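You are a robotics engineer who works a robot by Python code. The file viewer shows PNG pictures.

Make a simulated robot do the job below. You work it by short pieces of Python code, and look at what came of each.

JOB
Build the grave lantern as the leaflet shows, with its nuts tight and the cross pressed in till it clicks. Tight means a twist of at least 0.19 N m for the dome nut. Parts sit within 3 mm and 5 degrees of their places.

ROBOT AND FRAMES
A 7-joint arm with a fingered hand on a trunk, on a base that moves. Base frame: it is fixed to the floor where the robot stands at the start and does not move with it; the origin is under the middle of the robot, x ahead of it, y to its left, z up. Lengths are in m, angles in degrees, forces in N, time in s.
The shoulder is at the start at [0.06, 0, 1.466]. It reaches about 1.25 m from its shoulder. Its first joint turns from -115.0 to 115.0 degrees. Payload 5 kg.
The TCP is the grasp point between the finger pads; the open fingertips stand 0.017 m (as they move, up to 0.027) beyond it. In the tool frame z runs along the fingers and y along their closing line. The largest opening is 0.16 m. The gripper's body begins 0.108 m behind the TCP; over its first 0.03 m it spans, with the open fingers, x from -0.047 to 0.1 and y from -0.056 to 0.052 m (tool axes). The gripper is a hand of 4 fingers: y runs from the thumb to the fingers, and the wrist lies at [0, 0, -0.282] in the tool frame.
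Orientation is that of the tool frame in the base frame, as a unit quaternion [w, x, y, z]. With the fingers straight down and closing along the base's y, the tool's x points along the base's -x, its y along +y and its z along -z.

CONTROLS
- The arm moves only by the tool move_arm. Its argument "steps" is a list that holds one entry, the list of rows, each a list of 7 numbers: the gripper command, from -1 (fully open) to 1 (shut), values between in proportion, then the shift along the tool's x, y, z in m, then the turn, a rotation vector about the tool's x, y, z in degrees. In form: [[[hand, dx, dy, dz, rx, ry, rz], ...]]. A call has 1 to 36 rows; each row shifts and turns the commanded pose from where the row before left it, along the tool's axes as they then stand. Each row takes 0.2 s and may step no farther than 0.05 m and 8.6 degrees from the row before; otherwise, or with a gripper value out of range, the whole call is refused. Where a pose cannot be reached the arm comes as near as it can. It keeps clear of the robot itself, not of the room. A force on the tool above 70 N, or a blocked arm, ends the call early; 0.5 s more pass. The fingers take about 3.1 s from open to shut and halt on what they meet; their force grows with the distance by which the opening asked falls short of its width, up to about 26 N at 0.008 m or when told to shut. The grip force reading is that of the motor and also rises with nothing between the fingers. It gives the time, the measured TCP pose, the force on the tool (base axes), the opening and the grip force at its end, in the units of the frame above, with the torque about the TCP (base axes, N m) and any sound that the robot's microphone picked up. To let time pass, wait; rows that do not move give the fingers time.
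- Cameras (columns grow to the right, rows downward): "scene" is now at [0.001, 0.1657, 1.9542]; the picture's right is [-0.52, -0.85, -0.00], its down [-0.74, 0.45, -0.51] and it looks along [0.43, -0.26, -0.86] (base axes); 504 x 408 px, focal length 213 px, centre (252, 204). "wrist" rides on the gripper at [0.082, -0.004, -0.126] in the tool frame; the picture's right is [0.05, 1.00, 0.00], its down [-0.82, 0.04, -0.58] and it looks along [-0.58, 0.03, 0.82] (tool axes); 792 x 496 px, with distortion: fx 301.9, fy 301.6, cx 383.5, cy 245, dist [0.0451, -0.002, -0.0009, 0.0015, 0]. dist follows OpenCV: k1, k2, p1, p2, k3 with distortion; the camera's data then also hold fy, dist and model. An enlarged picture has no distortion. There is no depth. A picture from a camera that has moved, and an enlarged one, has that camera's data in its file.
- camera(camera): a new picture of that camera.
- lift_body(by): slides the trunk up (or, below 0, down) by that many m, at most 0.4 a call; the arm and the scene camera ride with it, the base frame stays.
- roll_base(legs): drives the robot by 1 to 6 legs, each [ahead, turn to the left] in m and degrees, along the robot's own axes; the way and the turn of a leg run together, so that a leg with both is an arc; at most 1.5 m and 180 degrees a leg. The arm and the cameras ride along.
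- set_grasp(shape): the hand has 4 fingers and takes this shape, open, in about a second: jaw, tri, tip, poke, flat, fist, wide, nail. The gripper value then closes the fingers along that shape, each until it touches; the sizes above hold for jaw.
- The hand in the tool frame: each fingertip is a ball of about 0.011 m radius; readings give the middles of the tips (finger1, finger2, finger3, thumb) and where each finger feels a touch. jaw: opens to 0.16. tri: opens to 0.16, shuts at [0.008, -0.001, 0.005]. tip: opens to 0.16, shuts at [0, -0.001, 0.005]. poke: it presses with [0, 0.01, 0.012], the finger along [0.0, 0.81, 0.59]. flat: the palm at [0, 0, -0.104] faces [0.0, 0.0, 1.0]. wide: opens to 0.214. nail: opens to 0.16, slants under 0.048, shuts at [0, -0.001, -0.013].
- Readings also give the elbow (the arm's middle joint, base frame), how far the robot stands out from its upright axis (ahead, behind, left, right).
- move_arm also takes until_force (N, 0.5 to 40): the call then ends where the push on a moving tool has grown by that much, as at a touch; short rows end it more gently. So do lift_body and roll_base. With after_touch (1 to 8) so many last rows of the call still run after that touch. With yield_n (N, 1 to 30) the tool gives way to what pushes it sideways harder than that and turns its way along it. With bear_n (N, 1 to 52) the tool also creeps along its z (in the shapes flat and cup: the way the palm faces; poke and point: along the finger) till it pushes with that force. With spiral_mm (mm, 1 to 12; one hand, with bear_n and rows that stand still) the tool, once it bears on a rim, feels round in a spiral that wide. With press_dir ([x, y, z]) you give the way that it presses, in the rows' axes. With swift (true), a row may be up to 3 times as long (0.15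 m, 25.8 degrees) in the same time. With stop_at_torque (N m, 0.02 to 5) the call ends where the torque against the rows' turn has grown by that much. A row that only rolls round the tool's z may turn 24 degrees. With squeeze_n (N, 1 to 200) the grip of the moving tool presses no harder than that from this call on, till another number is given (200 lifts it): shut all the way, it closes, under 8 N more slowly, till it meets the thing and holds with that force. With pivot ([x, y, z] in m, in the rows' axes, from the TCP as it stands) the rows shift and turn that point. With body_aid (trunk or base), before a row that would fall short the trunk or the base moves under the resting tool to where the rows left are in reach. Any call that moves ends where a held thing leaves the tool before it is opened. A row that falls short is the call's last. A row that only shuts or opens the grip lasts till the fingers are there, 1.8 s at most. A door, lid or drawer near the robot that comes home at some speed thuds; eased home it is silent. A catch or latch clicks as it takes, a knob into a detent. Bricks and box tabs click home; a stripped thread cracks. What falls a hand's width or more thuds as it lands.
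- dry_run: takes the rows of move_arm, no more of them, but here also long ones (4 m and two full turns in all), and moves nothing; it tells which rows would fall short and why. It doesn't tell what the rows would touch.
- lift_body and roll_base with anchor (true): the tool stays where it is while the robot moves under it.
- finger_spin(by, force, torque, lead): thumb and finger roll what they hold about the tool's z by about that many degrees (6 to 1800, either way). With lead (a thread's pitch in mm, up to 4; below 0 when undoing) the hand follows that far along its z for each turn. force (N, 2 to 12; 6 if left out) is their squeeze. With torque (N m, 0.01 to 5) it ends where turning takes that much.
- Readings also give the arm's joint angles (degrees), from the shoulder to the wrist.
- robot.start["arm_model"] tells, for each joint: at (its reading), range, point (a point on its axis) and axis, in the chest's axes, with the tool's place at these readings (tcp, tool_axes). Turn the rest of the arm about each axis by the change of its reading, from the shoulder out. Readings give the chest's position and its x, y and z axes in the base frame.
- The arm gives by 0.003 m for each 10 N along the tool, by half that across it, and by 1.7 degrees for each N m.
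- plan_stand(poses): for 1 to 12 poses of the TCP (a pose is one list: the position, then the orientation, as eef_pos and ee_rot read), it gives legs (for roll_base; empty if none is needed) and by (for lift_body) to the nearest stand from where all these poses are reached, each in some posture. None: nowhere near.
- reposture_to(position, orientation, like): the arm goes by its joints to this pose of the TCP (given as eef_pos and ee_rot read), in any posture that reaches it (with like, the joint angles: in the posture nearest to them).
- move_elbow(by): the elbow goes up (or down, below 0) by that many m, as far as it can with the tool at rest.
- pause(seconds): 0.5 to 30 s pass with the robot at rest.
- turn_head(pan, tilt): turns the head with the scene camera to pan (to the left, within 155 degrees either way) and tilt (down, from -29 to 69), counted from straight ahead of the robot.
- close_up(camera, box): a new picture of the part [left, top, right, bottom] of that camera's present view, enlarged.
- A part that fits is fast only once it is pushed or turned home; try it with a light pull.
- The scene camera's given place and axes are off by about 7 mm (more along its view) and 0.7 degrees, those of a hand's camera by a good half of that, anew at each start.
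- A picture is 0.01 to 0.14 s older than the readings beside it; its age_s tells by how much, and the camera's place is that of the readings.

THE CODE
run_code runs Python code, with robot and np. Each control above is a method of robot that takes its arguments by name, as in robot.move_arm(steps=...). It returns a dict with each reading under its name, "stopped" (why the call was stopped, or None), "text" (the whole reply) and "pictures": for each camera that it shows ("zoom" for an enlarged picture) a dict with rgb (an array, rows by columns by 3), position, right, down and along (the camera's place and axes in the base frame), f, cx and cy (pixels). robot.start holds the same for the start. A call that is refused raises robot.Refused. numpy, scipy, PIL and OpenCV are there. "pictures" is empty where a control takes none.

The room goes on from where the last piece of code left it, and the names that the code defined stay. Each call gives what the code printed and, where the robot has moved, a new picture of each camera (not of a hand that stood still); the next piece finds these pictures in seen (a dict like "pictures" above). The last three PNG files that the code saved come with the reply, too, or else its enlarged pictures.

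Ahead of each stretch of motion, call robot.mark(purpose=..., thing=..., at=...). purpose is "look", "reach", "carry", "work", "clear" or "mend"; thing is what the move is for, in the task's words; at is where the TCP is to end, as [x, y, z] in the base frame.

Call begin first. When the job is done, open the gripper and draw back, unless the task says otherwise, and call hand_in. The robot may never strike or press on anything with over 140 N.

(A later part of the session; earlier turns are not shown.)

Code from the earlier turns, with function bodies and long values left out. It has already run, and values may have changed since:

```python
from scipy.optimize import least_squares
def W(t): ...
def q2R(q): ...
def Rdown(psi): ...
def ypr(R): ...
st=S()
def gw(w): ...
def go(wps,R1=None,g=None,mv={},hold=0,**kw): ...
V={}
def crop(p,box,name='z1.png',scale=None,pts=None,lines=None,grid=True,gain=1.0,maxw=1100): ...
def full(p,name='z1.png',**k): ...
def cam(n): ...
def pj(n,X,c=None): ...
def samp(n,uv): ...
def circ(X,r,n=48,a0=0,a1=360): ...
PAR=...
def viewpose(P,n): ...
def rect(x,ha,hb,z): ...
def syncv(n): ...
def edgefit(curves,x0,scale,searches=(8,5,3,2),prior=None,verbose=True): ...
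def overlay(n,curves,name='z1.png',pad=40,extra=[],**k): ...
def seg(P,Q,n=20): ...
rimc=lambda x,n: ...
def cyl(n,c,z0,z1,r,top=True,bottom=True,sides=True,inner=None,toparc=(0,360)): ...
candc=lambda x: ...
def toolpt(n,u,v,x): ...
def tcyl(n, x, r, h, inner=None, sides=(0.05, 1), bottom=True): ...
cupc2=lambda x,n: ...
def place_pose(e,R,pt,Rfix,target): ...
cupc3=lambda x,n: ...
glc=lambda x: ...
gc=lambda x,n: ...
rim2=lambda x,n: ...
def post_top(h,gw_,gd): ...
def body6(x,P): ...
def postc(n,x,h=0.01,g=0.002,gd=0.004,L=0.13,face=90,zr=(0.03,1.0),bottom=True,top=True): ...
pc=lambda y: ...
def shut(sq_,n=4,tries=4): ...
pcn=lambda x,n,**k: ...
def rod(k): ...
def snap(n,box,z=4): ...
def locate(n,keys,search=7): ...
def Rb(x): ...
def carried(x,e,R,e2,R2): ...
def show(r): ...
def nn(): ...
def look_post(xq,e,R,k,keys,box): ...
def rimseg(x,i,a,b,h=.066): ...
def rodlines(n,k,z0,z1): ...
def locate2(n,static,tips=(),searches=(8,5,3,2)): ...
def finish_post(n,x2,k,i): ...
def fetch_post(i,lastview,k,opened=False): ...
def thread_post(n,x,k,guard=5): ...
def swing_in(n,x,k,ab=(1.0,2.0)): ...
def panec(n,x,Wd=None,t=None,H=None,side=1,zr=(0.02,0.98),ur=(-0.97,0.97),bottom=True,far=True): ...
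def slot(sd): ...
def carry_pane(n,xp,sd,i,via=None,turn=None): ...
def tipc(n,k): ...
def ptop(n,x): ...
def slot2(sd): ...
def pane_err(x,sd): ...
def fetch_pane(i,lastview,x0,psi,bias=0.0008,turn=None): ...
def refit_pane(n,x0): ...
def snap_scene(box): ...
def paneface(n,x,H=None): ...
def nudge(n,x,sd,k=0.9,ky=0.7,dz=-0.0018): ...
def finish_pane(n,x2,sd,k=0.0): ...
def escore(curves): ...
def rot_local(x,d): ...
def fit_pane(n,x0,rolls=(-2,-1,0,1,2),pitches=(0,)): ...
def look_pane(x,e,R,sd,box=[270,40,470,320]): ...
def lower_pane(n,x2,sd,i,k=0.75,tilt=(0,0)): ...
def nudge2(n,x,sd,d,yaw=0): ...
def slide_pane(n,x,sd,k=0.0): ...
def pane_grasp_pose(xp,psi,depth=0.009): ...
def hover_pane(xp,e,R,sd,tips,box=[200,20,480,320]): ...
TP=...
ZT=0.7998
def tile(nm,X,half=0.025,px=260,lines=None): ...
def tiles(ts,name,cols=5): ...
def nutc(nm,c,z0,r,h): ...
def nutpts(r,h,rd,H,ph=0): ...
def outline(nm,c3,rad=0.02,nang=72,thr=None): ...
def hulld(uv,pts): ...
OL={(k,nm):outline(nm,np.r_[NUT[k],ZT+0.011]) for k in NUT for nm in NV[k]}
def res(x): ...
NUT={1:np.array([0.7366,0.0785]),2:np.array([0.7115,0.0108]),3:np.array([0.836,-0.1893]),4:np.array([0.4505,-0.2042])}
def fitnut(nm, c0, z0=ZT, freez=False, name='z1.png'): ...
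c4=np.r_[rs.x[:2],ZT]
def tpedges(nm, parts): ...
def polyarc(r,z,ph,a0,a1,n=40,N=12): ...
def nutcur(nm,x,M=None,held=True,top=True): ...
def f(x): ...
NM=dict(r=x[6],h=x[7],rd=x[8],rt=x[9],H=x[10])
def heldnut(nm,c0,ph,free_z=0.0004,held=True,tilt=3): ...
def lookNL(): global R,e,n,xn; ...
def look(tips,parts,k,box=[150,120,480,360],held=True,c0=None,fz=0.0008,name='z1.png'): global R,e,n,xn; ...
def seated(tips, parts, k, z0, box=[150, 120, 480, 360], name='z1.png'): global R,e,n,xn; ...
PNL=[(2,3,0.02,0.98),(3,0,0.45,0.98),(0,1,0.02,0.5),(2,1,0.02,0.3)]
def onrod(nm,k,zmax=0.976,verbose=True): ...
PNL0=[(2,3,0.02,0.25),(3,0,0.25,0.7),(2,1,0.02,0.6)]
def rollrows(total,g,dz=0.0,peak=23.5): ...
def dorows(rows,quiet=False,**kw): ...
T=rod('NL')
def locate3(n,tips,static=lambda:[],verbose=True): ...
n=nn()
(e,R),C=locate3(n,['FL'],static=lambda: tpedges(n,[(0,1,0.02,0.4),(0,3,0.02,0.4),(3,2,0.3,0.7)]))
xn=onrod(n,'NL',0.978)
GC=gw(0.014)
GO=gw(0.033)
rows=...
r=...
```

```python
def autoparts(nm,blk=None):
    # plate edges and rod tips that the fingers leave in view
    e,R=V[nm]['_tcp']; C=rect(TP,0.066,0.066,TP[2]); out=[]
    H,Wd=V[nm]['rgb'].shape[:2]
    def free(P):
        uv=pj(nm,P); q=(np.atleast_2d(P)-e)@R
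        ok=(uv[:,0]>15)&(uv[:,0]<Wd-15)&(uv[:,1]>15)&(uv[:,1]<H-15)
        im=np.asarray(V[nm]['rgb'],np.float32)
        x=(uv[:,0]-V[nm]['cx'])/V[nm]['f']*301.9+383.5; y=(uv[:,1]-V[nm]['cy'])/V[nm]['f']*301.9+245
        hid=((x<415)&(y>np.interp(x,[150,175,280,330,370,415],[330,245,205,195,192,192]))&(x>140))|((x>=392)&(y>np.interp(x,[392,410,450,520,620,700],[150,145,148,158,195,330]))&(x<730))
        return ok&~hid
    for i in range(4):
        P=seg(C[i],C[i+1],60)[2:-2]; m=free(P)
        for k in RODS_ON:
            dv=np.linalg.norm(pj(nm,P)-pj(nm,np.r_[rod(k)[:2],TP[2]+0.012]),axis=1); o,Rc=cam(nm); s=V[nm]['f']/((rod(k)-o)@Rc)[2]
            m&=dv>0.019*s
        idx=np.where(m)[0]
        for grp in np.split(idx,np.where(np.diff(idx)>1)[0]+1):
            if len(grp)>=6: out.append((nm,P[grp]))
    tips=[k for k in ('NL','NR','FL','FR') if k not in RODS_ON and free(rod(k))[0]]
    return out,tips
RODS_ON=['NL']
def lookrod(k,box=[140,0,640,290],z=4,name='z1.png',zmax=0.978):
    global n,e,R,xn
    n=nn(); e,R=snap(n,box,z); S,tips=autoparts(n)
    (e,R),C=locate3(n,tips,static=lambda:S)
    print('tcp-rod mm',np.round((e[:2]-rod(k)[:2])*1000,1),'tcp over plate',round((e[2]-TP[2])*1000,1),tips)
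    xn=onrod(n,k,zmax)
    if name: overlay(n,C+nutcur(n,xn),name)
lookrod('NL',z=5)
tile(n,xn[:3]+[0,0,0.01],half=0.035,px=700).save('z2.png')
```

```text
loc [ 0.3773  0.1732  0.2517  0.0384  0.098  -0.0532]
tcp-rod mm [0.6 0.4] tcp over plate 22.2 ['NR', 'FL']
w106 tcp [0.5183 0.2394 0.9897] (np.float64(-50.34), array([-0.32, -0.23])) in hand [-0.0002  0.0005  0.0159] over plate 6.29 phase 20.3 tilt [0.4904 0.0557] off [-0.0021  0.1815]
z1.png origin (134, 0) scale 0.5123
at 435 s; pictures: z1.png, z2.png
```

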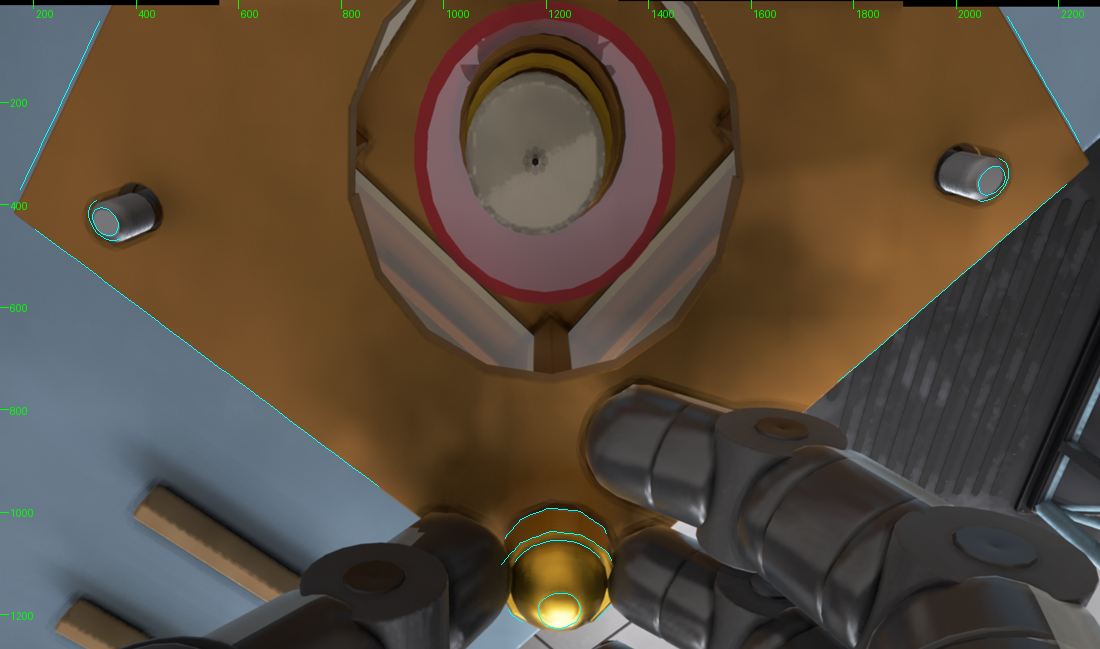

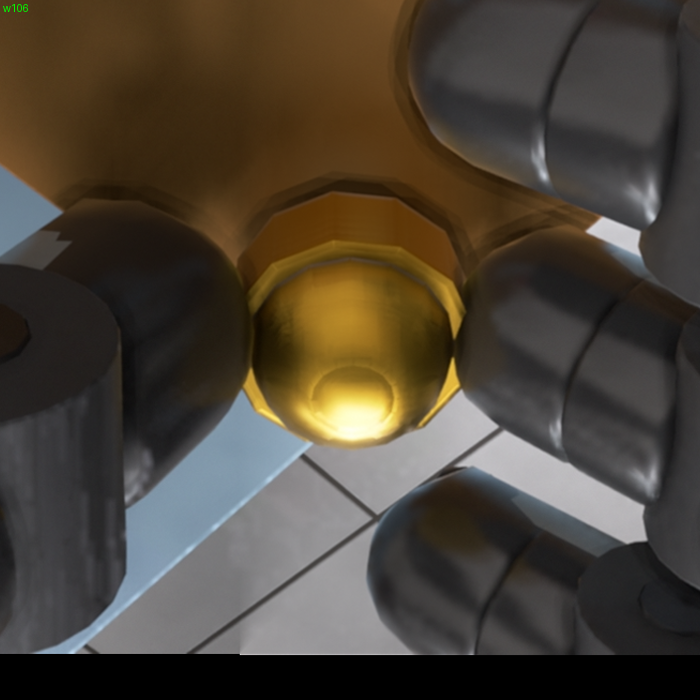

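```python
views={'w96':(['FL'],[(0,1,0.02,0.6),(0,3,0.02,0.36),(3,2,0.12,0.7)]),'w100':(['NR','FL'],PNL),'w102':(['NR'],PNL0),'w104':(['FL','NR'],[(0,1,0.02,0.5),(0,3,0.02,0.7),(3,2,0.3,0.9)]),'w106':(['FL','NR'],[(0,1,0.02,0.3),(0,3,0.02,0.6),(3,2,0.45,0.98),(2,1,0.02,0.25)])}
vk=list(views); keep={m:PAR['v_'+m].copy() for m in vk}
def f(x):
    out=[]; C=rect([x[0],x[1],0,x[3]],x[4],x[4],x[2])
    for i,m in enumerate(vk):
        PAR['v_'+m]=x[5+6*i:11+6*i]; V[m]['est']=viewpose(PAR,m)
        out+=[(m,seg(C[a]+f0*(C[b]-C[a]),C[a]+f1*(C[b]-C[a]),24)) for a,b,f0,f1 in views[m][1]]+sum([tipc(m,k) for k in views[m][0]],[])
    return out
x0=np.r_[TP[0],TP[1],TP[2],TP[3],0.066,np.concatenate([keep[m] for m in vk])]
x=edgefit(f,x0,[.001,.001,.001,1,.001]+[1]*(6*len(vk)),searches=(3,2,2),prior=np.r_[.002,.002,.003,1,.002,np.tile([1.2,1.2,.9,.09,.09,.09],len(vk))],verbose=False)
print(np.round(x[:5],5)); print(x[5:].reshape(-1,6))
for m in vk: PAR['v_'+m]=keep[m]; V[m]['est']=viewpose(PAR,m)
ts=[]
for m,k in [('w96','FL'),('w100','NR'),('w100','FL'),('w102','NR'),('w104','NR'),('w106','FL'),('w106','NR'),('w104','FL')]:
    T_=rod(k); ts.append(tile(m,T_-[0,0,0.007],half=0.012,px=300,lines=[pj(m,circ(np.r_[T_[:2],TP[2]],0.0037)),pj(m,circ(T_,0.002))]))
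tiles(ts,'z1.png',4)
```

```text
[ 0.5674  0.1881  0.9679 -0.5123  0.0659]
[[ 0.8068  0.0782 -0.2032 -0.042  -0.0057 -0.1478]
 [ 1.5335  1.1868  0.5084 -0.0163  0.0757 -0.2166]
 [ 0.3448 -0.0758 -0.5654 -0.1213 -0.1213 -0.0933]
 [ 0.1508  0.3086 -0.3595  0.086  -0.0309 -0.163 ]
 [ 0.4624  0.0081  0.7013  0.0649  0.0587 -0.1585]]
at 435 s; pictures: z1.png
```

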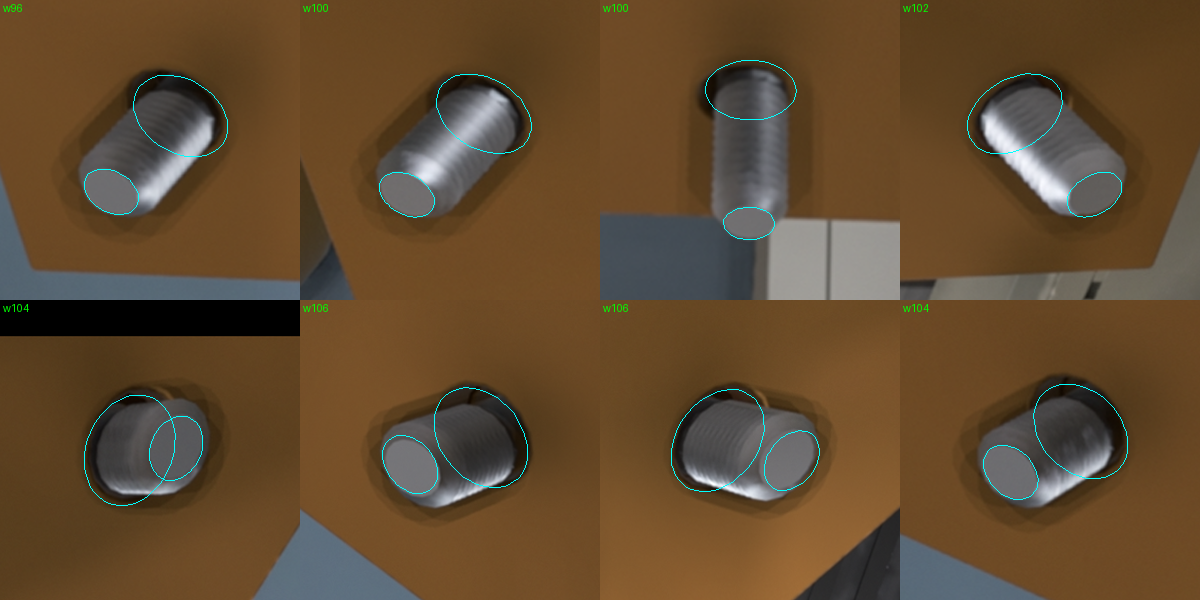

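```python
TP[2]=0.9679
psi=-50.0
def back(to,dz=0.0):
    global psi
    r=dorows([[GO,0,0,0,0,0,0]]+rollrows(psi-to,GO,dz)); psi=to; return r
def stroke(to,tq=0.12,sq=8,peak=23.5,dz=0.0):
    global psi
    r=dorows([[GC,0,0,0,0,0,0]]+rollrows(psi-to,GC,dz,peak),stop_at_torque=tq,squeeze_n=sq)
    if r['stopped']:
        y=ypr(q2R(r['ee_rot']))[0]; psi=to+((y-to+5)%360)-5
    else: psi=to
    print('   psi',round(psi,1),r['touch'],r['fingertips'][1],r['fingertips'][3]); return r
r=back(290)
r=stroke(-70)
print(r['joint angles'])
lookrod('NL')
```

```text
t 440.5 [0.519  0.2376 0.9898] yaw -69.55 [ 0.02 -0.36] d [ 0.5 -1.7 -0.3] F [-0.6  0.3  0.1] M [ 0.01 -0.02  0.01] w 0.0321 gf 0.0 
t 445.5 [0.5173 0.2399 0.991 ] yaw -70.22 [-0.17 -0.19] d [-1.2  0.6  0.9] F [ 0.7  0.7 -0.5] M [-0.01  0.02  0.  ] w 0.0189 gf 8.1 
   psi -70 [None, [-0.0003, 0.0132, 0.0069], None, [0.0011, -0.0099, 0.0049]] [0.0, 0.022, 0.0062] [0.0007, -0.0196, 0.0036]
[-32.7, 34.2, -61.7, 124.5, 42.9, 46.6, 143.7]
loc [ 0.8003  0.1454 -0.2002  0.0622 -0.1818 -0.109 ]
tcp-rod mm [1.  0.4] tcp over plate 22.5 ['NR', 'FL']
w107 tcp [0.5187 0.2394 0.9904] (np.float64(-70.31), array([ 0.03, -0.05])) in hand [0.0001 0.0011 0.0171] over plate 5.35 phase 17.5 tilt [0.0985 0.044 ] off [-0.0006  0.0018]
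z1.png origin (72, 0) scale 0.718
at 446 s; pictures: scene, wrist, z1.png
```

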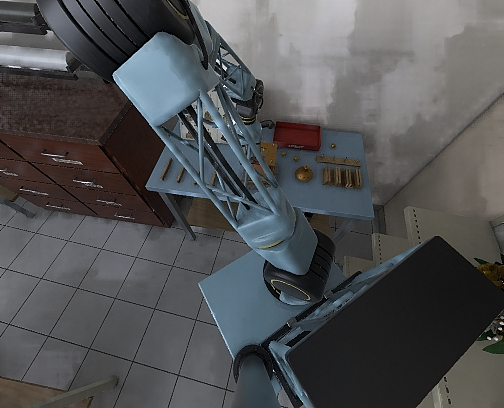

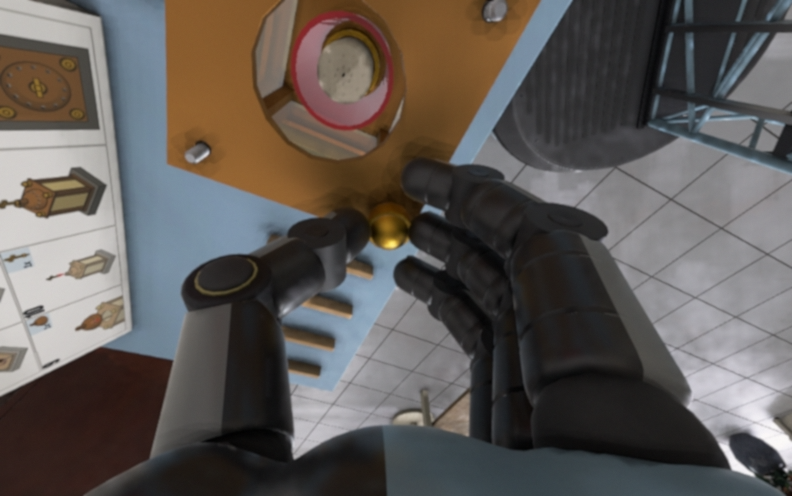

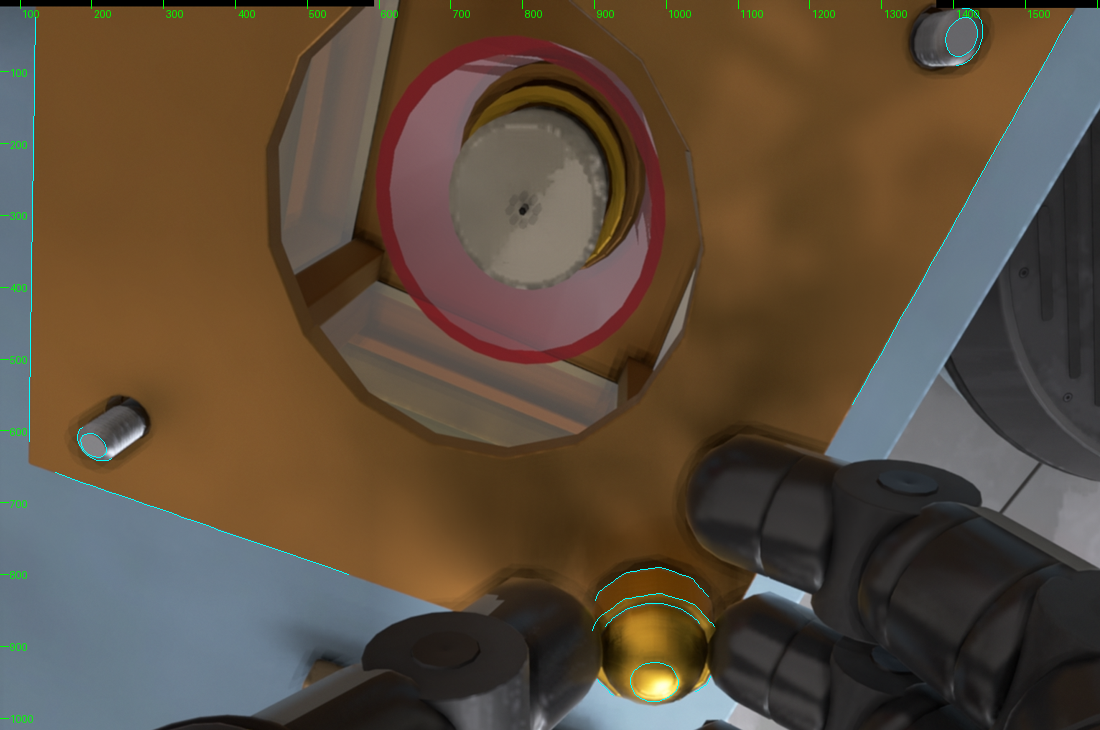

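```python
for i in range(3):
    r=back(290,dz=0.0004)
    r=stroke(-70)
    lookrod('NL')
    if r['stopped']: break
```

```text
t 450.9 [0.5174 0.2392 0.9889] yaw -69.87 [-0.06 -0.22] d [-1.1 -0.2 -0.8] F [-0.5 -1.  -0.3] M [-0.05 -0.03 -0.01] w 0.0333 gf 0.2 
t 456.3 [0.5178 0.2395 0.9892] yaw -70.22 [-0.17 -0.19] d [-0.7  0.2 -0.5] F [ 2.6 -0.6 -0.5] M [ 0.01 -0.01  0.01] w 0.0159 gf 7.0 
   psi -70 [None, [-0.0012, 0.0137, 0.007], None, [0.0011, -0.0115, 0.0057]] [0.0001, 0.0192, 0.0076] [0.0005, -0.0186, 0.0044]
loc [-0.2458  0.4356  0.3321  0.3299 -0.2506 -0.1015]
tcp-rod mm [0.5 0.3] tcp over plate 21.4 ['NR', 'FL']
w108 tcp [0.5182 0.2393 0.9893] (np.float64(-70.33), array([0.14, 0.16])) in hand [0.0002 0.0006 0.017 ] over plate 4.39 phase 19.7 tilt [ 0.6285 -0.2616] off [-0.0021  0.0008]
z1.png origin (65, 0) scale 0.7138
t 461.7 [0.518  0.2392 0.9891] yaw -69.55 [-0.06 -0.22] d [-0.5 -0.1 -0.2] F [-0.3 -0.5  1. ] M [-0.03  0.02 -0.03] w 0.0331 gf 0.0 
t 466.8 [0.5184 0.2399 0.9917] yaw -70.12 [ 0.11 -0.03] d [-0.1  0.6  2.4] F [-0.2  0.7  3.1] M [-0.02 -0.03  0.08] w 0.0167 gf 8.3 
   psi -70 [None, [0.0009, 0.014, 0.0067], None, [0.0016, -0.0111, 0.0069]] [-0.0002, 0.0217, 0.0074] [0.0, -0.0209, 0.0037]
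loc [-0.6022  0.7245 -0.6551  0.0306 -0.6536 -0.0295]
tcp-rod mm [0.4 1.4] tcp over plate 23.0 ['NR', 'FL']
w109 tcp [0.5182 0.2403 0.9909] (np.float64(-70.18), array([0.76, 0.04])) in hand [0.001  0.0011 0.0195] over plate 3.47 phase 18.8 tilt [ 0.003  -0.2158] off [-0.0004  0.0017]
z1.png origin (79, 0) scale 0.719
t 472.1 [0.5174 0.238  0.9885] yaw -69.87 [-0.23 -0.41] d [-1.1 -1.3 -0.4] F [ 0.3  0.4 -0.9] M [0.03 0.01 0.01] w 0.0343 gf 0.0 
t 476.9 [0.5178 0.2394 0.9916] yaw -70.47 [ 0.08 -0.14] d [-0.7  0.1  2.7] F [-0.1  0.2  4.6] M [-0.01 -0.02  0.07] w 0.0196 gf 8.2 
   psi -70 [None, [-0.001, 0.0141, 0.0082], None, [-0.0004, -0.0104, 0.008]] [-0.0001, 0.0226, 0.0061] [-0.0004, -0.0205, 0.0029]
loc [-0.1023  0.7227  0.5126  0.6914  0.11   -0.181 ]
tcp-rod mm [0.8 0.1] tcp over plate 24.1 ['NR', 'FL']
w110 tcp [0.5185 0.2391 0.992 ] (np.float64(-70.64), array([-0.  ,  0.53])) in hand [-0.      0.0008  0.0197] over plate 4.46 phase 19.1 tilt [0.9445 0.5181] off [0.0003 0.002 ]
z1.png origin (79, 0) scale 0.7261
at 477 s; pictures: scene, wrist, z1.png
```

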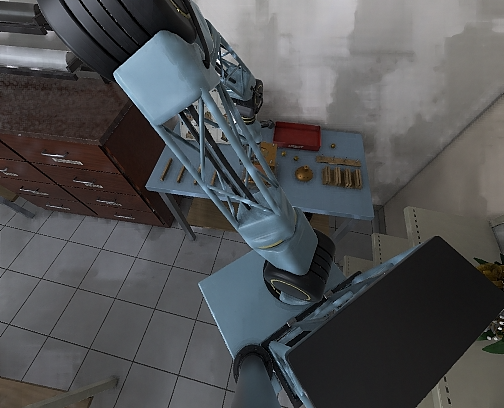

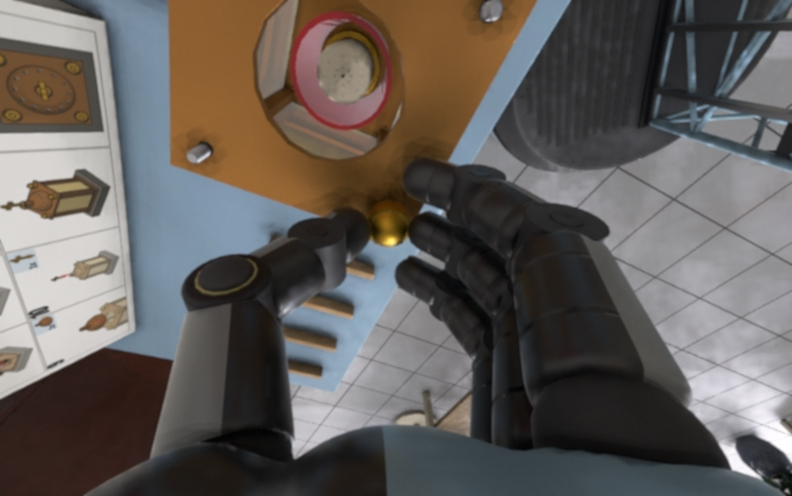

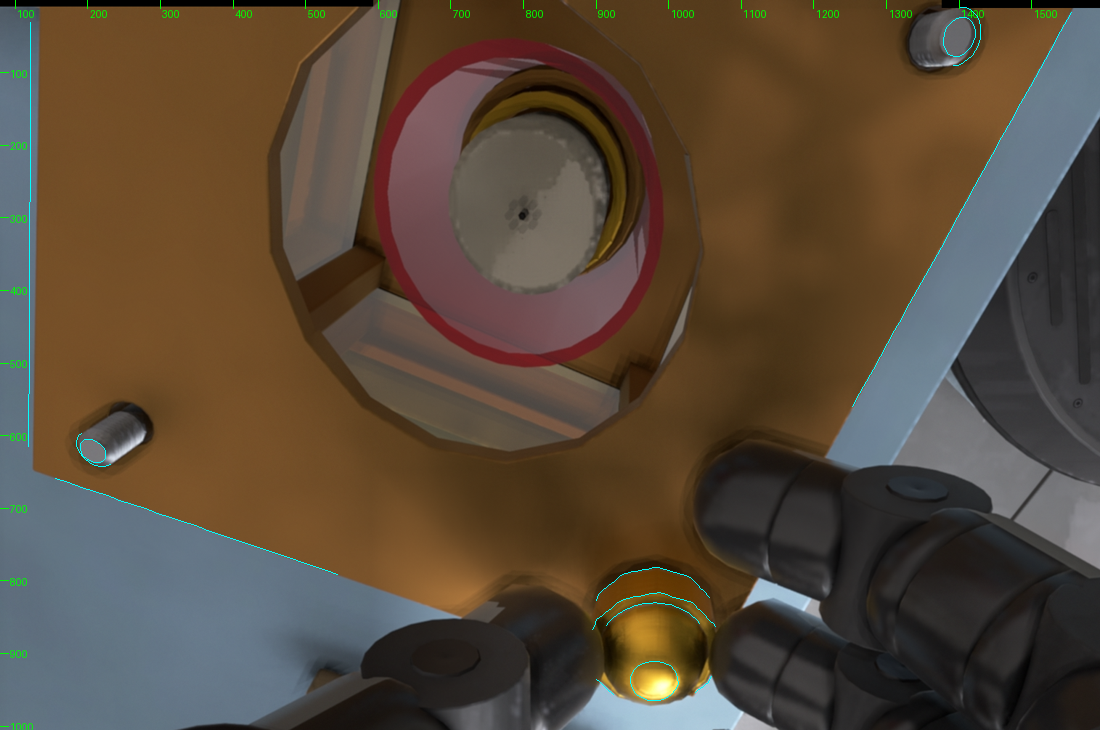

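```python
crop(V['w1leaf'],[10,195,150,305],'z1.png',scale=6,gain=1.4)
def res(x):
    r,h,rd,H,z0=x[:5]; out=[]
    for k,nm in OL2:
        c=x[5+2*(k-1):7+2*(k-1)]; ph=x[13+k-1]*1000
        out.append(hulld(pj(nm,nutpts(r,h,rd,H,ph)+np.r_[c,ZT+z0]),OL2[(k,nm)])[0])
    return np.concatenate(out)
OL2=dict(OL); OL2[(4,'w92')]=outline('w92',np.r_[c4[:2],ZT+0.011]); OL2[(4,'w93')]=outline('w93',np.r_[c4[:2],ZT+0.011])
x0=np.r_[0.0125,0.010,0.0105,0.0198,0.002,NUT[1],NUT[2],NUT[3],c4[:2],0.0137,0.015,0.0064,0.020]
rs=least_squares(res,x0,x_scale=1e-3,loss='cauchy',f_scale=1.5); print(rs.x,np.median(np.abs(rs.fun)))
n=nn(); e,R=snap(n,[140,0,640,290],5)
full(V[n],'z2.png',lines=[pj(n,rect(TP,.066,.066,TP[2]))]+[pj(n,circ(rod(k),.002)) for k in ('FL','NR')])
sn=snap_scene([230,130,300,200]); full(V[sn],'z3.png')
```

```text
z1.png origin (10, 195) scale 6
[ 0.0123  0.0104  0.01    0.0194  0.0021  0.7358  0.0791  0.7109  0.011   0.8362 -0.1893  0.4524 -0.203   0.0117  0.0154  0.0056  0.0221] 0.868045812457467
z2.png origin (0, 0) scale 0.4477
z3.png origin (0, 0) scale 2.1378
at 477 s; pictures: z1.png, z2.png, z3.png
```

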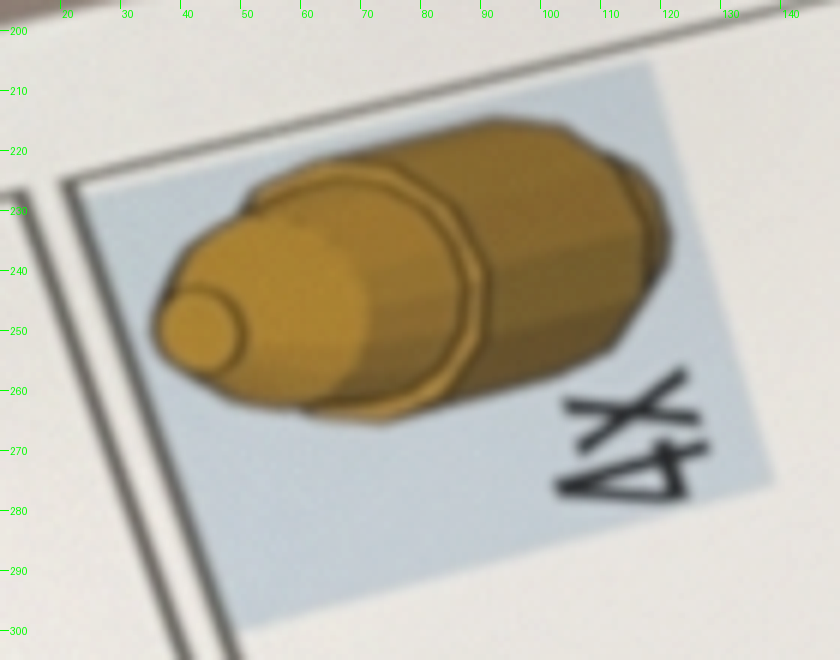

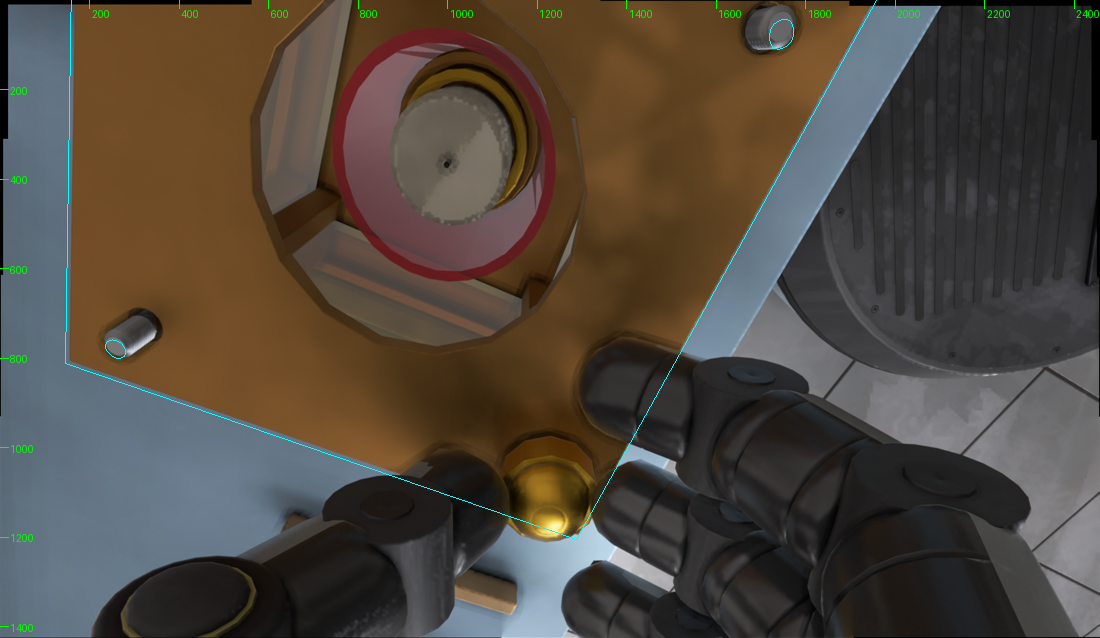

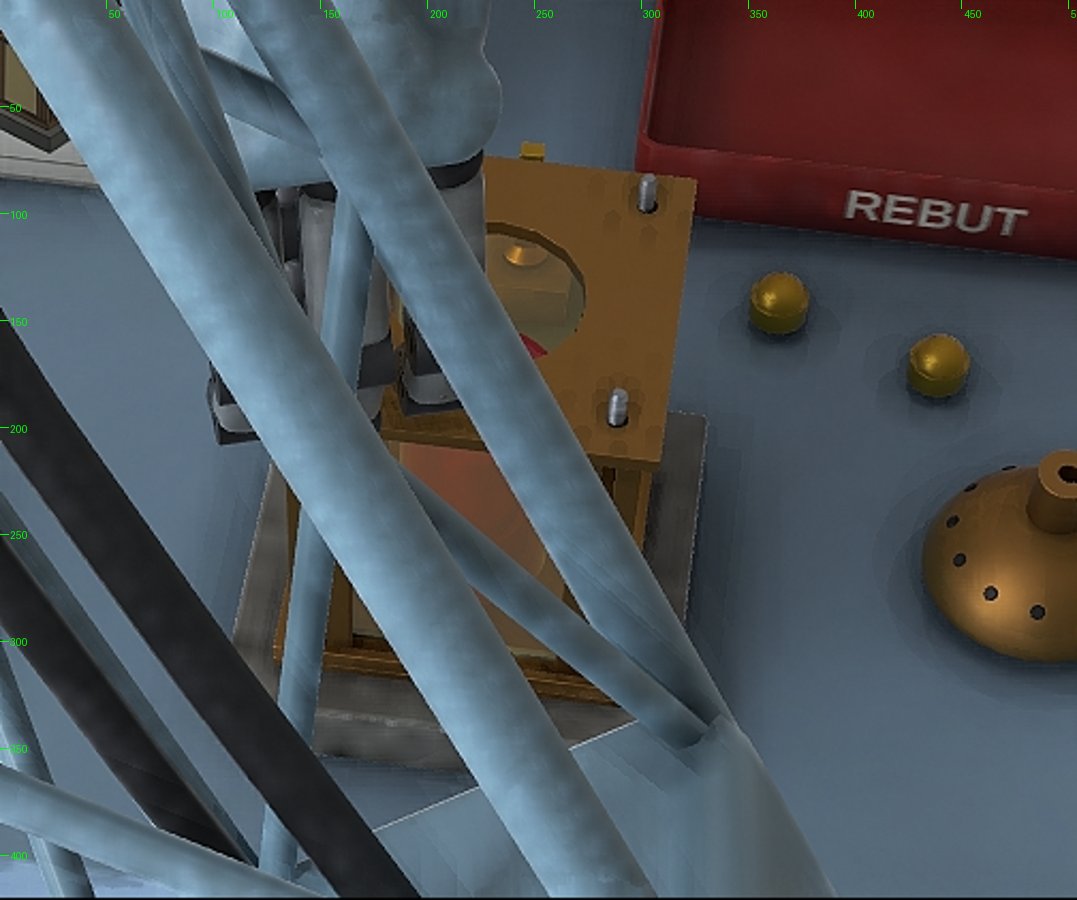

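```python
T=rod('NL')
vs=['w100','w104','w105','w106','w107']; xs=[onrod(m,'NL',0.978) for m in vs]
def f(x):
    M=dict(r=x[0],h=x[1],rd=x[2],rt=x[3],H=x[4])
    return sum([nutcur(m,[T[0]+x[5],T[1]+x[6],x[7+2*i],0,0,x[8+2*i]],M) for i,m in enumerate(vs)],[])
x0=np.r_[[NM[k] for k in ('r','h','rd','rt','H')],0,0,np.concatenate([[y[2],y[5]] for y in xs])]
x=edgefit(f,x0,[.001]*7+[.001,1]*len(vs),searches=(3,2,2),prior=np.r_[[.002]*5,.00005,.00005,[.003,10]*len(vs)],verbose=False)
print(np.round(x[:7],5),np.round((x[7::2]-TP[2])*1000,2))
NM=dict(r=x[0],h=x[1],rd=x[2],rt=x[3],H=x[4])
# table views with the new size: free height
for m in ('w92','w93'):
    y=edgefit(lambda y: nutcur(m,[y[0],y[1],y[2],0,0,y[3]],held=False),[0.4527,-0.2023,ZT+0.0001,20],[.001]*3+[1],searches=(3,2,2),verbose=False); print(m,y,(y[2]-ZT)*1000)
# plate pose now
def f(x):
    PAR['v_'+n]=x[6:]; V[n]['est']=viewpose(PAR,n)
    C=x[:3]+np.array([[1,1,0],[1,-1,0],[-1,-1,0],[-1,1,0]])*0.0659@Rb(x[:6]).T
    return [(n,seg(C[a]+f0*(C[b]-C[a]),C[a]+f1*(C[b]-C[a]),30)) for a,b,f0,f1 in [(0,1,0.02,0.45),(0,3,0.02,0.52),(3,2,0.45,0.9)]]+tipc(n,'FL')+tipc(n,'NR')
x=edgefit(f,np.r_[0.5674,0.1881,0.9679,0,0,-0.5,[0.01]*6],[.001]*3+[1]*9,searches=(10,6,3,2),prior=np.r_[.002,.002,.0003,.2,.2,1,1.2,1.2,.9,.09,.09,.09])
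overlay(n,f(x),'z1.png'); print(onrod(n,'NL'))
```

```text
w100 tcp [0.5178 0.2394 0.9918] (np.float64(179.57), array([-0.1 , -0.03])) in hand [ 0.     -0.0004  0.0158] over plate 8.1 phase 14.7 tilt [ 0.2399 -0.3804] off [ 0.0021 -0.0025]
w104 tcp [0.5172 0.2405 1.0151] (np.float64(-65.66), array([ 0.  , -0.23])) in hand [0.0014 0.0001 0.0403] over plate 6.87 phase 4.3 tilt [ 0.12   -0.2022] off [0.     0.0019]
w105 tcp [0.5185 0.2393 0.9891] (np.float64(-69.95), array([-0.16, -0.24])) in hand [-0.      0.0008  0.0145] over plate 6.72 phase 4.0 tilt [ 0.1917 -0.3626] off [-0.0008  0.0027]
w106 tcp [0.5183 0.2394 0.9897] (np.float64(-50.34), array([-0.32, -0.23])) in hand [-0.      0.0006  0.0155] over plate 6.3 phase 20.8 tilt [0.3658 0.5931] off [-0.0007  0.0007]
w107 tcp [0.5187 0.2394 0.9904] (np.float64(-70.31), array([ 0.03, -0.05])) in hand [0.0001 0.0011 0.0171] over plate 5.35 phase 17.5 tilt [0.0985 0.044 ] off [-0.0006  0.0018]
[ 0.0125  0.01    0.0104  0.0043  0.0198 -0.     -0.0001] [7.81 6.72 6.61 5.88 5.23]
w92 [ 0.4526 -0.2034  0.8023 20.0438] 2.4563410285929344
w93 [ 0.453  -0.2034  0.8015 20.2096] 1.6552397178032363
fit [ 0.5672  0.1877  0.968  -0.0397 -0.0303 -0.179  -0.3247 -0.0103  0.7801  0.0246  0.0009  0.1353] med res 0.09 sd [0.0001 0.0001 0.0001 0.1175 0.1269 0.046  0.0527 0.054  0.1257 0.0897 0.0866 0.0216]
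z1.png origin (115, 0) scale 0.6071
w111 tcp [0.5183 0.2383 0.9923] (np.float64(-70.32), array([ 0.11, -0.14])) in hand [-0.0009  0.0003  0.0218] over plate 2.57 phase 21.4 tilt [-0.095 -1.255] off [-0.0016 -0.0011]
[ 0.5177  0.239   0.9705 -0.095  -1.255  21.4111]
at 477 s; pictures: z1.png
```

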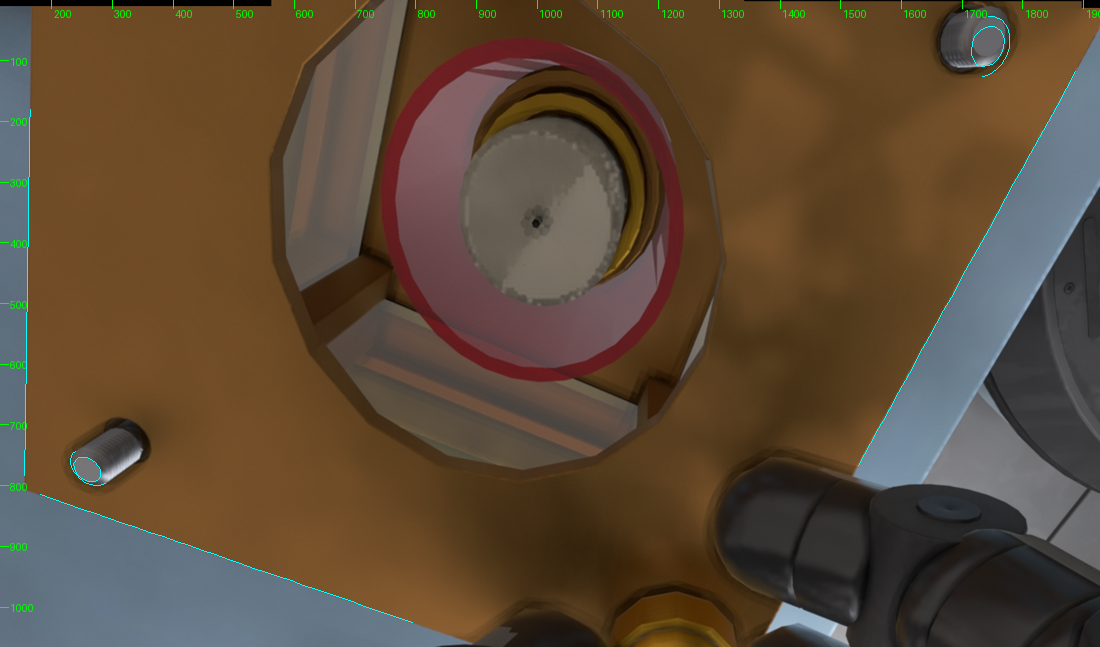

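```python
def tpc(m,x,parts):
    C=rect([x[0],x[1],0,x[2]],0.0659,0.0659,TP[2]); return [(m,seg(C[a]+f0*(C[b]-C[a]),C[a]+f1*(C[b]-C[a]),30)) for a,b,f0,f1 in parts]
parts=[(0,1,0.02,0.42),(0,3,0.02,0.52),(3,2,0.45,0.9)]
ts=[]
for m in ['w107','w108','w109','w110','w111']:
    locate3(m,['FL','NR'],verbose=False); d=PAR['v_'+m].copy()
    best=max((escore(tpc(m,[0.5674+a,0.1881+b,y],parts)),a,b,y) for a in np.arange(-.0012,.00121,.0003) for b in np.arange(-.0012,.00121,.0003) for y in np.arange(-1.2,0.61,0.2))
    def f(x):
        PAR['v_'+m]=x[3:]; V[m]['est']=viewpose(PAR,m); return tpc(m,x[:3],parts)+tipc(m,'FL')+tipc(m,'NR')
    x=edgefit(f,np.r_[0.5674+best[1],0.1881+best[2],best[3],d],[.001,.001]+[1]*7,searches=(3,2,2),prior=np.r_[.002,.002,1,1.2,1.2,.9,.06,.06,.06],verbose=False)
    C=f(x); print(m,'plate',np.round(x[:3],5),'view',x[3:]); y=onrod(m,'NL')
    ts.append(tile(m,y[:3]+[0,0,0.01],half=0.02,px=240,lines=[pj(m,P) for _,P in nutcur(m,y)]))
tiles(ts,'z2.png'); overlay(m,C,'z1.png')
```

```text
w107 plate [ 0.5674  0.1881 -0.5402] view [ 0.8515  0.183  -0.2115  0.0028  0.0329 -0.127 ]
w107 tcp [0.5188 0.2395 0.9904] (np.float64(-70.33), array([-0.19, -0.11])) in hand [0.0001 0.0011 0.0173] over plate 5.16 phase 17.3 tilt [-0.0912  0.1221] off [0.0023 0.0003]
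w108 plate [ 0.5674  0.1881 -0.5467] view [-0.0994  0.5771  0.399  -0.0025  0.0277 -0.0818]
w108 tcp [0.5184 0.2394 0.9894] (np.float64(-70.31), array([-0.14, -0.17])) in hand [0.0002 0.0007 0.0173] over plate 4.22 phase 19.9 tilt [-0.0362  0.0209] off [0.0014 0.0001]
w109 plate [ 0.567   0.1881 -0.5613] view [-0.4657  0.905  -0.104   0.0124  0.029  -0.0967]
w109 tcp [0.5183 0.2405 0.9914] (np.float64(-70.25), array([0.08, 0.02])) in hand [0.0012 0.0011 0.0194] over plate 4.15 phase 18.5 tilt [-0.1447  0.2208] off [0.0033 0.0011]
w110 plate [ 0.5674  0.188  -0.2371] view [-0.0197  0.5788  0.5904  0.0093 -0.0099  0.0034]
w110 tcp [0.5186 0.2389 0.9921] (np.float64(-70.46), array([ 0.12, -0.15])) in hand [-0.0004  0.0008  0.0207] over plate 3.49 phase 19.3 tilt [-0.0525  0.0929] off [ 0.0022 -0.0005]
w111 plate [ 0.5675  0.188  -0.212 ] view [-0.0057  0.5728  0.5874  0.004  -0.0051  0.0389]
w111 tcp [0.5186 0.2389 0.9921] (np.float64(-70.42), array([ 0.11, -0.16])) in hand [-0.0004  0.0008  0.0208] over plate 3.43 phase 19.2 tilt [-0.1253  0.0769] off [0.0035 0.0001]
z1.png origin (116, 0) scale 0.6071
at 477 s; pictures: z2.png, z1.png
```

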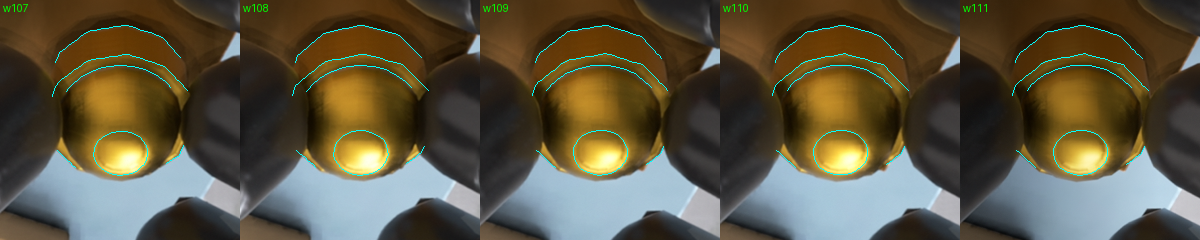

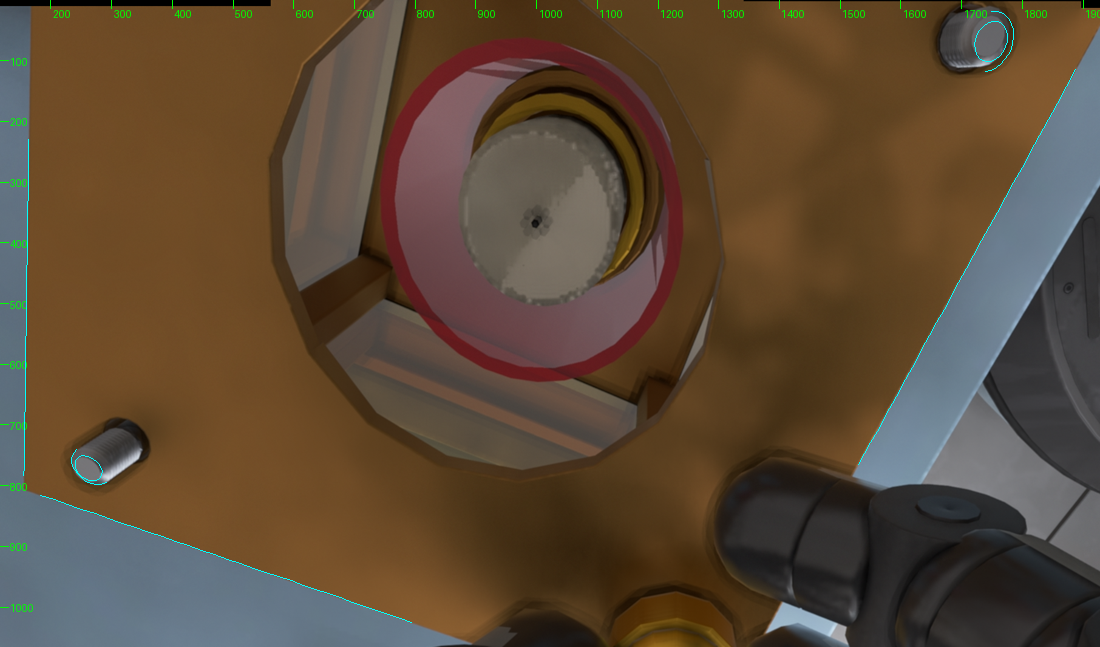

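```python
rows=rollrows(psi-120,GO)
for row in rows[-5:]: row[3]=0.0022/5
r=dorows([[GO,0,0,0,0,0,0]]+rows); psi=120; print(r['touch'])
r=dorows([[1,0,0,0,0,0,0]]*3,squeeze_n=18); print(r['touch'],r['fingertips'],r.get('mean force'))
n=nn(); e,R=snap(n,[140,100,640,400],4); full(V[n],'z1.png')
```

```text
t 480.9 [0.5175 0.2386 0.988 ] yaw 120.42 [ 0.19 -0.26] d [-0.9 -0.7  1.3] F [ 0.2 -0.4  3. ] M [ 0.06 -0.1  -0.01] w 0.0333 gf 0.1 
Traceback (most recent call last):
  File "code151", line 3, in <module>
    r=dorows([[GO,0,0,0,0,0,0]]+rows); psi=120; print(r['touch'])
                                                      ~^^^^^^^^^
KeyError: 'touch'
at 481 s; pictures: scene, wrist
```

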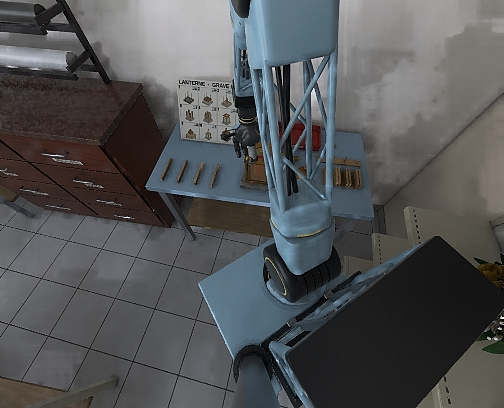

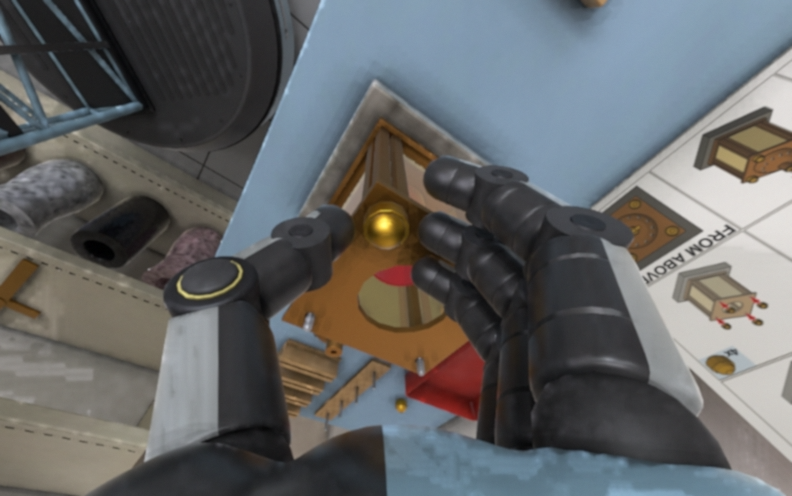

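```python
r=dorows([[1,0,0,-0.0008,0,0,0]]+[[1,0,0,0,0,0,0]]*3,squeeze_n=18); print(r.get('touch'),r['fingertips'],r.get('mean force'))
n=nn(); e,R=snap(n,[240,120,540,400],4); full(V[n],'z1.png')
```

```text
t 482.8 [0.5177 0.2388 0.9883] yaw 120.1 [-0.06 -0.34] d [-0.8 -0.5  0.8] F [ 0.6 -0.7 -0.4] M [-0.01  0.   -0.01] w 0.0126 gf 17.7 
[None, None, None, [0.0023, -0.0123, 0.0059]] [[0.0305, 0.0071, 0.0066], [-0.0001, 0.0217, 0.0059], [-0.0306, 0.0073, 0.0061], [0.0005, -0.0229, 0.0048]] [-1.08, -0.19, 1.59]
z1.png origin (0, 0) scale 0.8072
at 483 s; pictures: scene, wrist, z1.png
```

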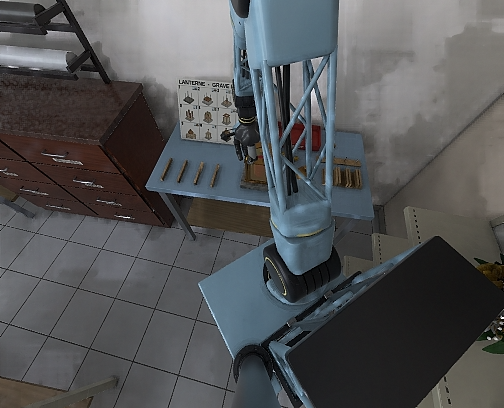

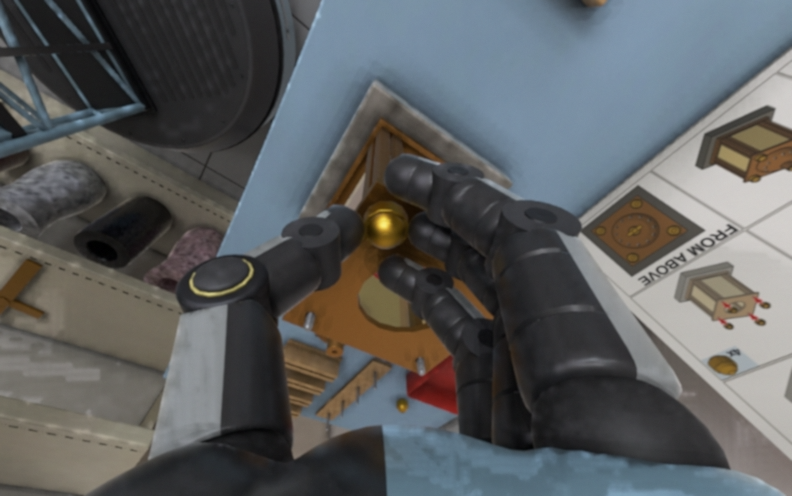

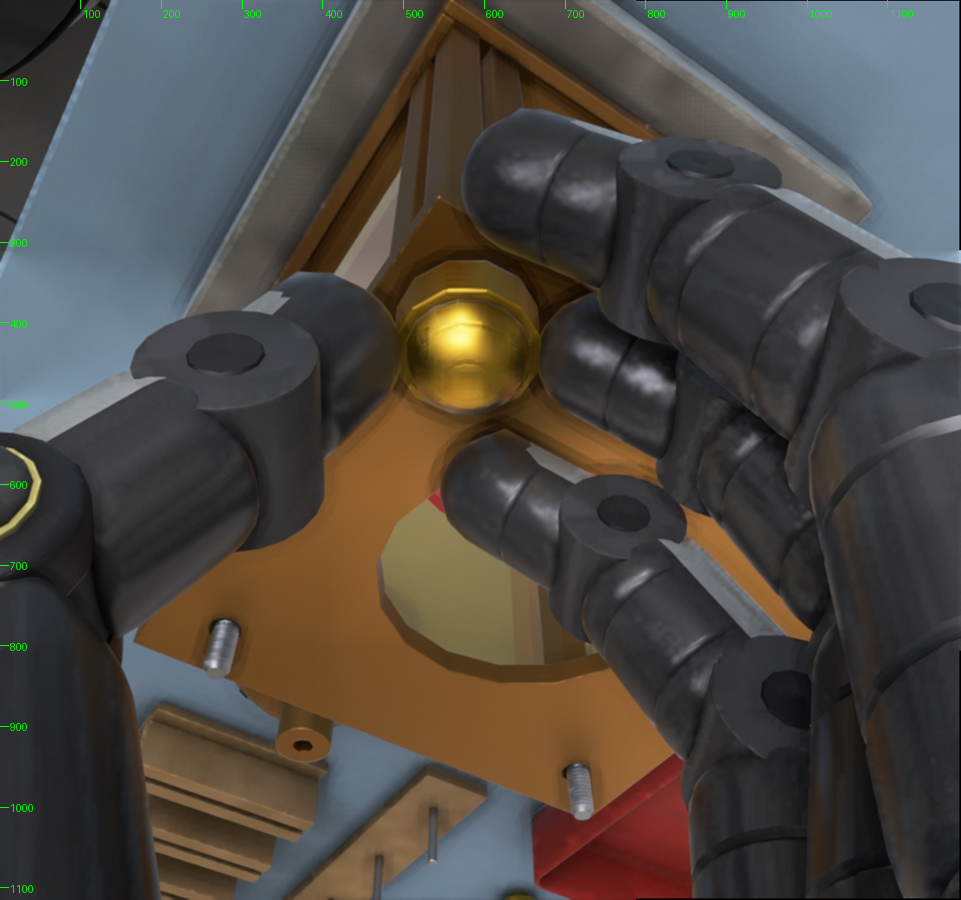

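```python
r=dorows([[1,0,0,0,0,0,a] for a in [3]+[5]*29],stop_at_torque=0.25); print(r['text'][:420]); print(r.get('touch'),r['fingertips'])
r=robot.pause(seconds=0.5); print(r['moment'],r.get('mean force'),[k for k in r if 'mean' in k]); st.last=r
n=nn(); e,R=snap(n,[240,120,540,400],4); full(V[n],'z1.png')
```

```text
t 490.6 [0.5198 0.2391 0.991 ] yaw -28.0 [0.08 0.35] d [ 1.3 -0.2  3.5] F [4.8 2.4 8.4] M [ 0.11 -0.09  0.04] w 0.0067 gf 18.3 
time_s: 490.6
eef_pos: [0.5508, -0.1548, 0.991]
ee_rot: [-0.003, 0.827, -0.562, 0.001]
contact_force: [5.2, -1.3, 8.4]
moment: [0.03, -0.14, 0.04]
width: 0.0067
gripper_force: 18.3
shape: jaw
fingertips: [[0.0302, -0.0006, 0.0027], [0.0006, 0.0198, 0.0075], [-0.0299, -0.004, 0.0028], [-0.0002, -0.0165, 0.0028]]
touch: [-, [-0.0012, 0.0152, 0.0066], -, [-0.0023, -0.01, 0.0081]]
joint angles: [-24.8, 28.2, -50.7, 124.5
[None, [-0.0012, 0.0152, 0.0066], None, [-0.0023, -0.01, 0.0081]] [[0.0302, -0.0006, 0.0027], [0.0006, 0.0198, 0.0075], [-0.0299, -0.004, 0.0028], [-0.0002, -0.0165, 0.0028]]
[0.06, -0.11, 0.05] [5.48, -0.57, 7.98] ['mean force']
z1.png origin (0, 0) scale 0.8072
at 491 s; pictures: scene, wrist, z1.png
```

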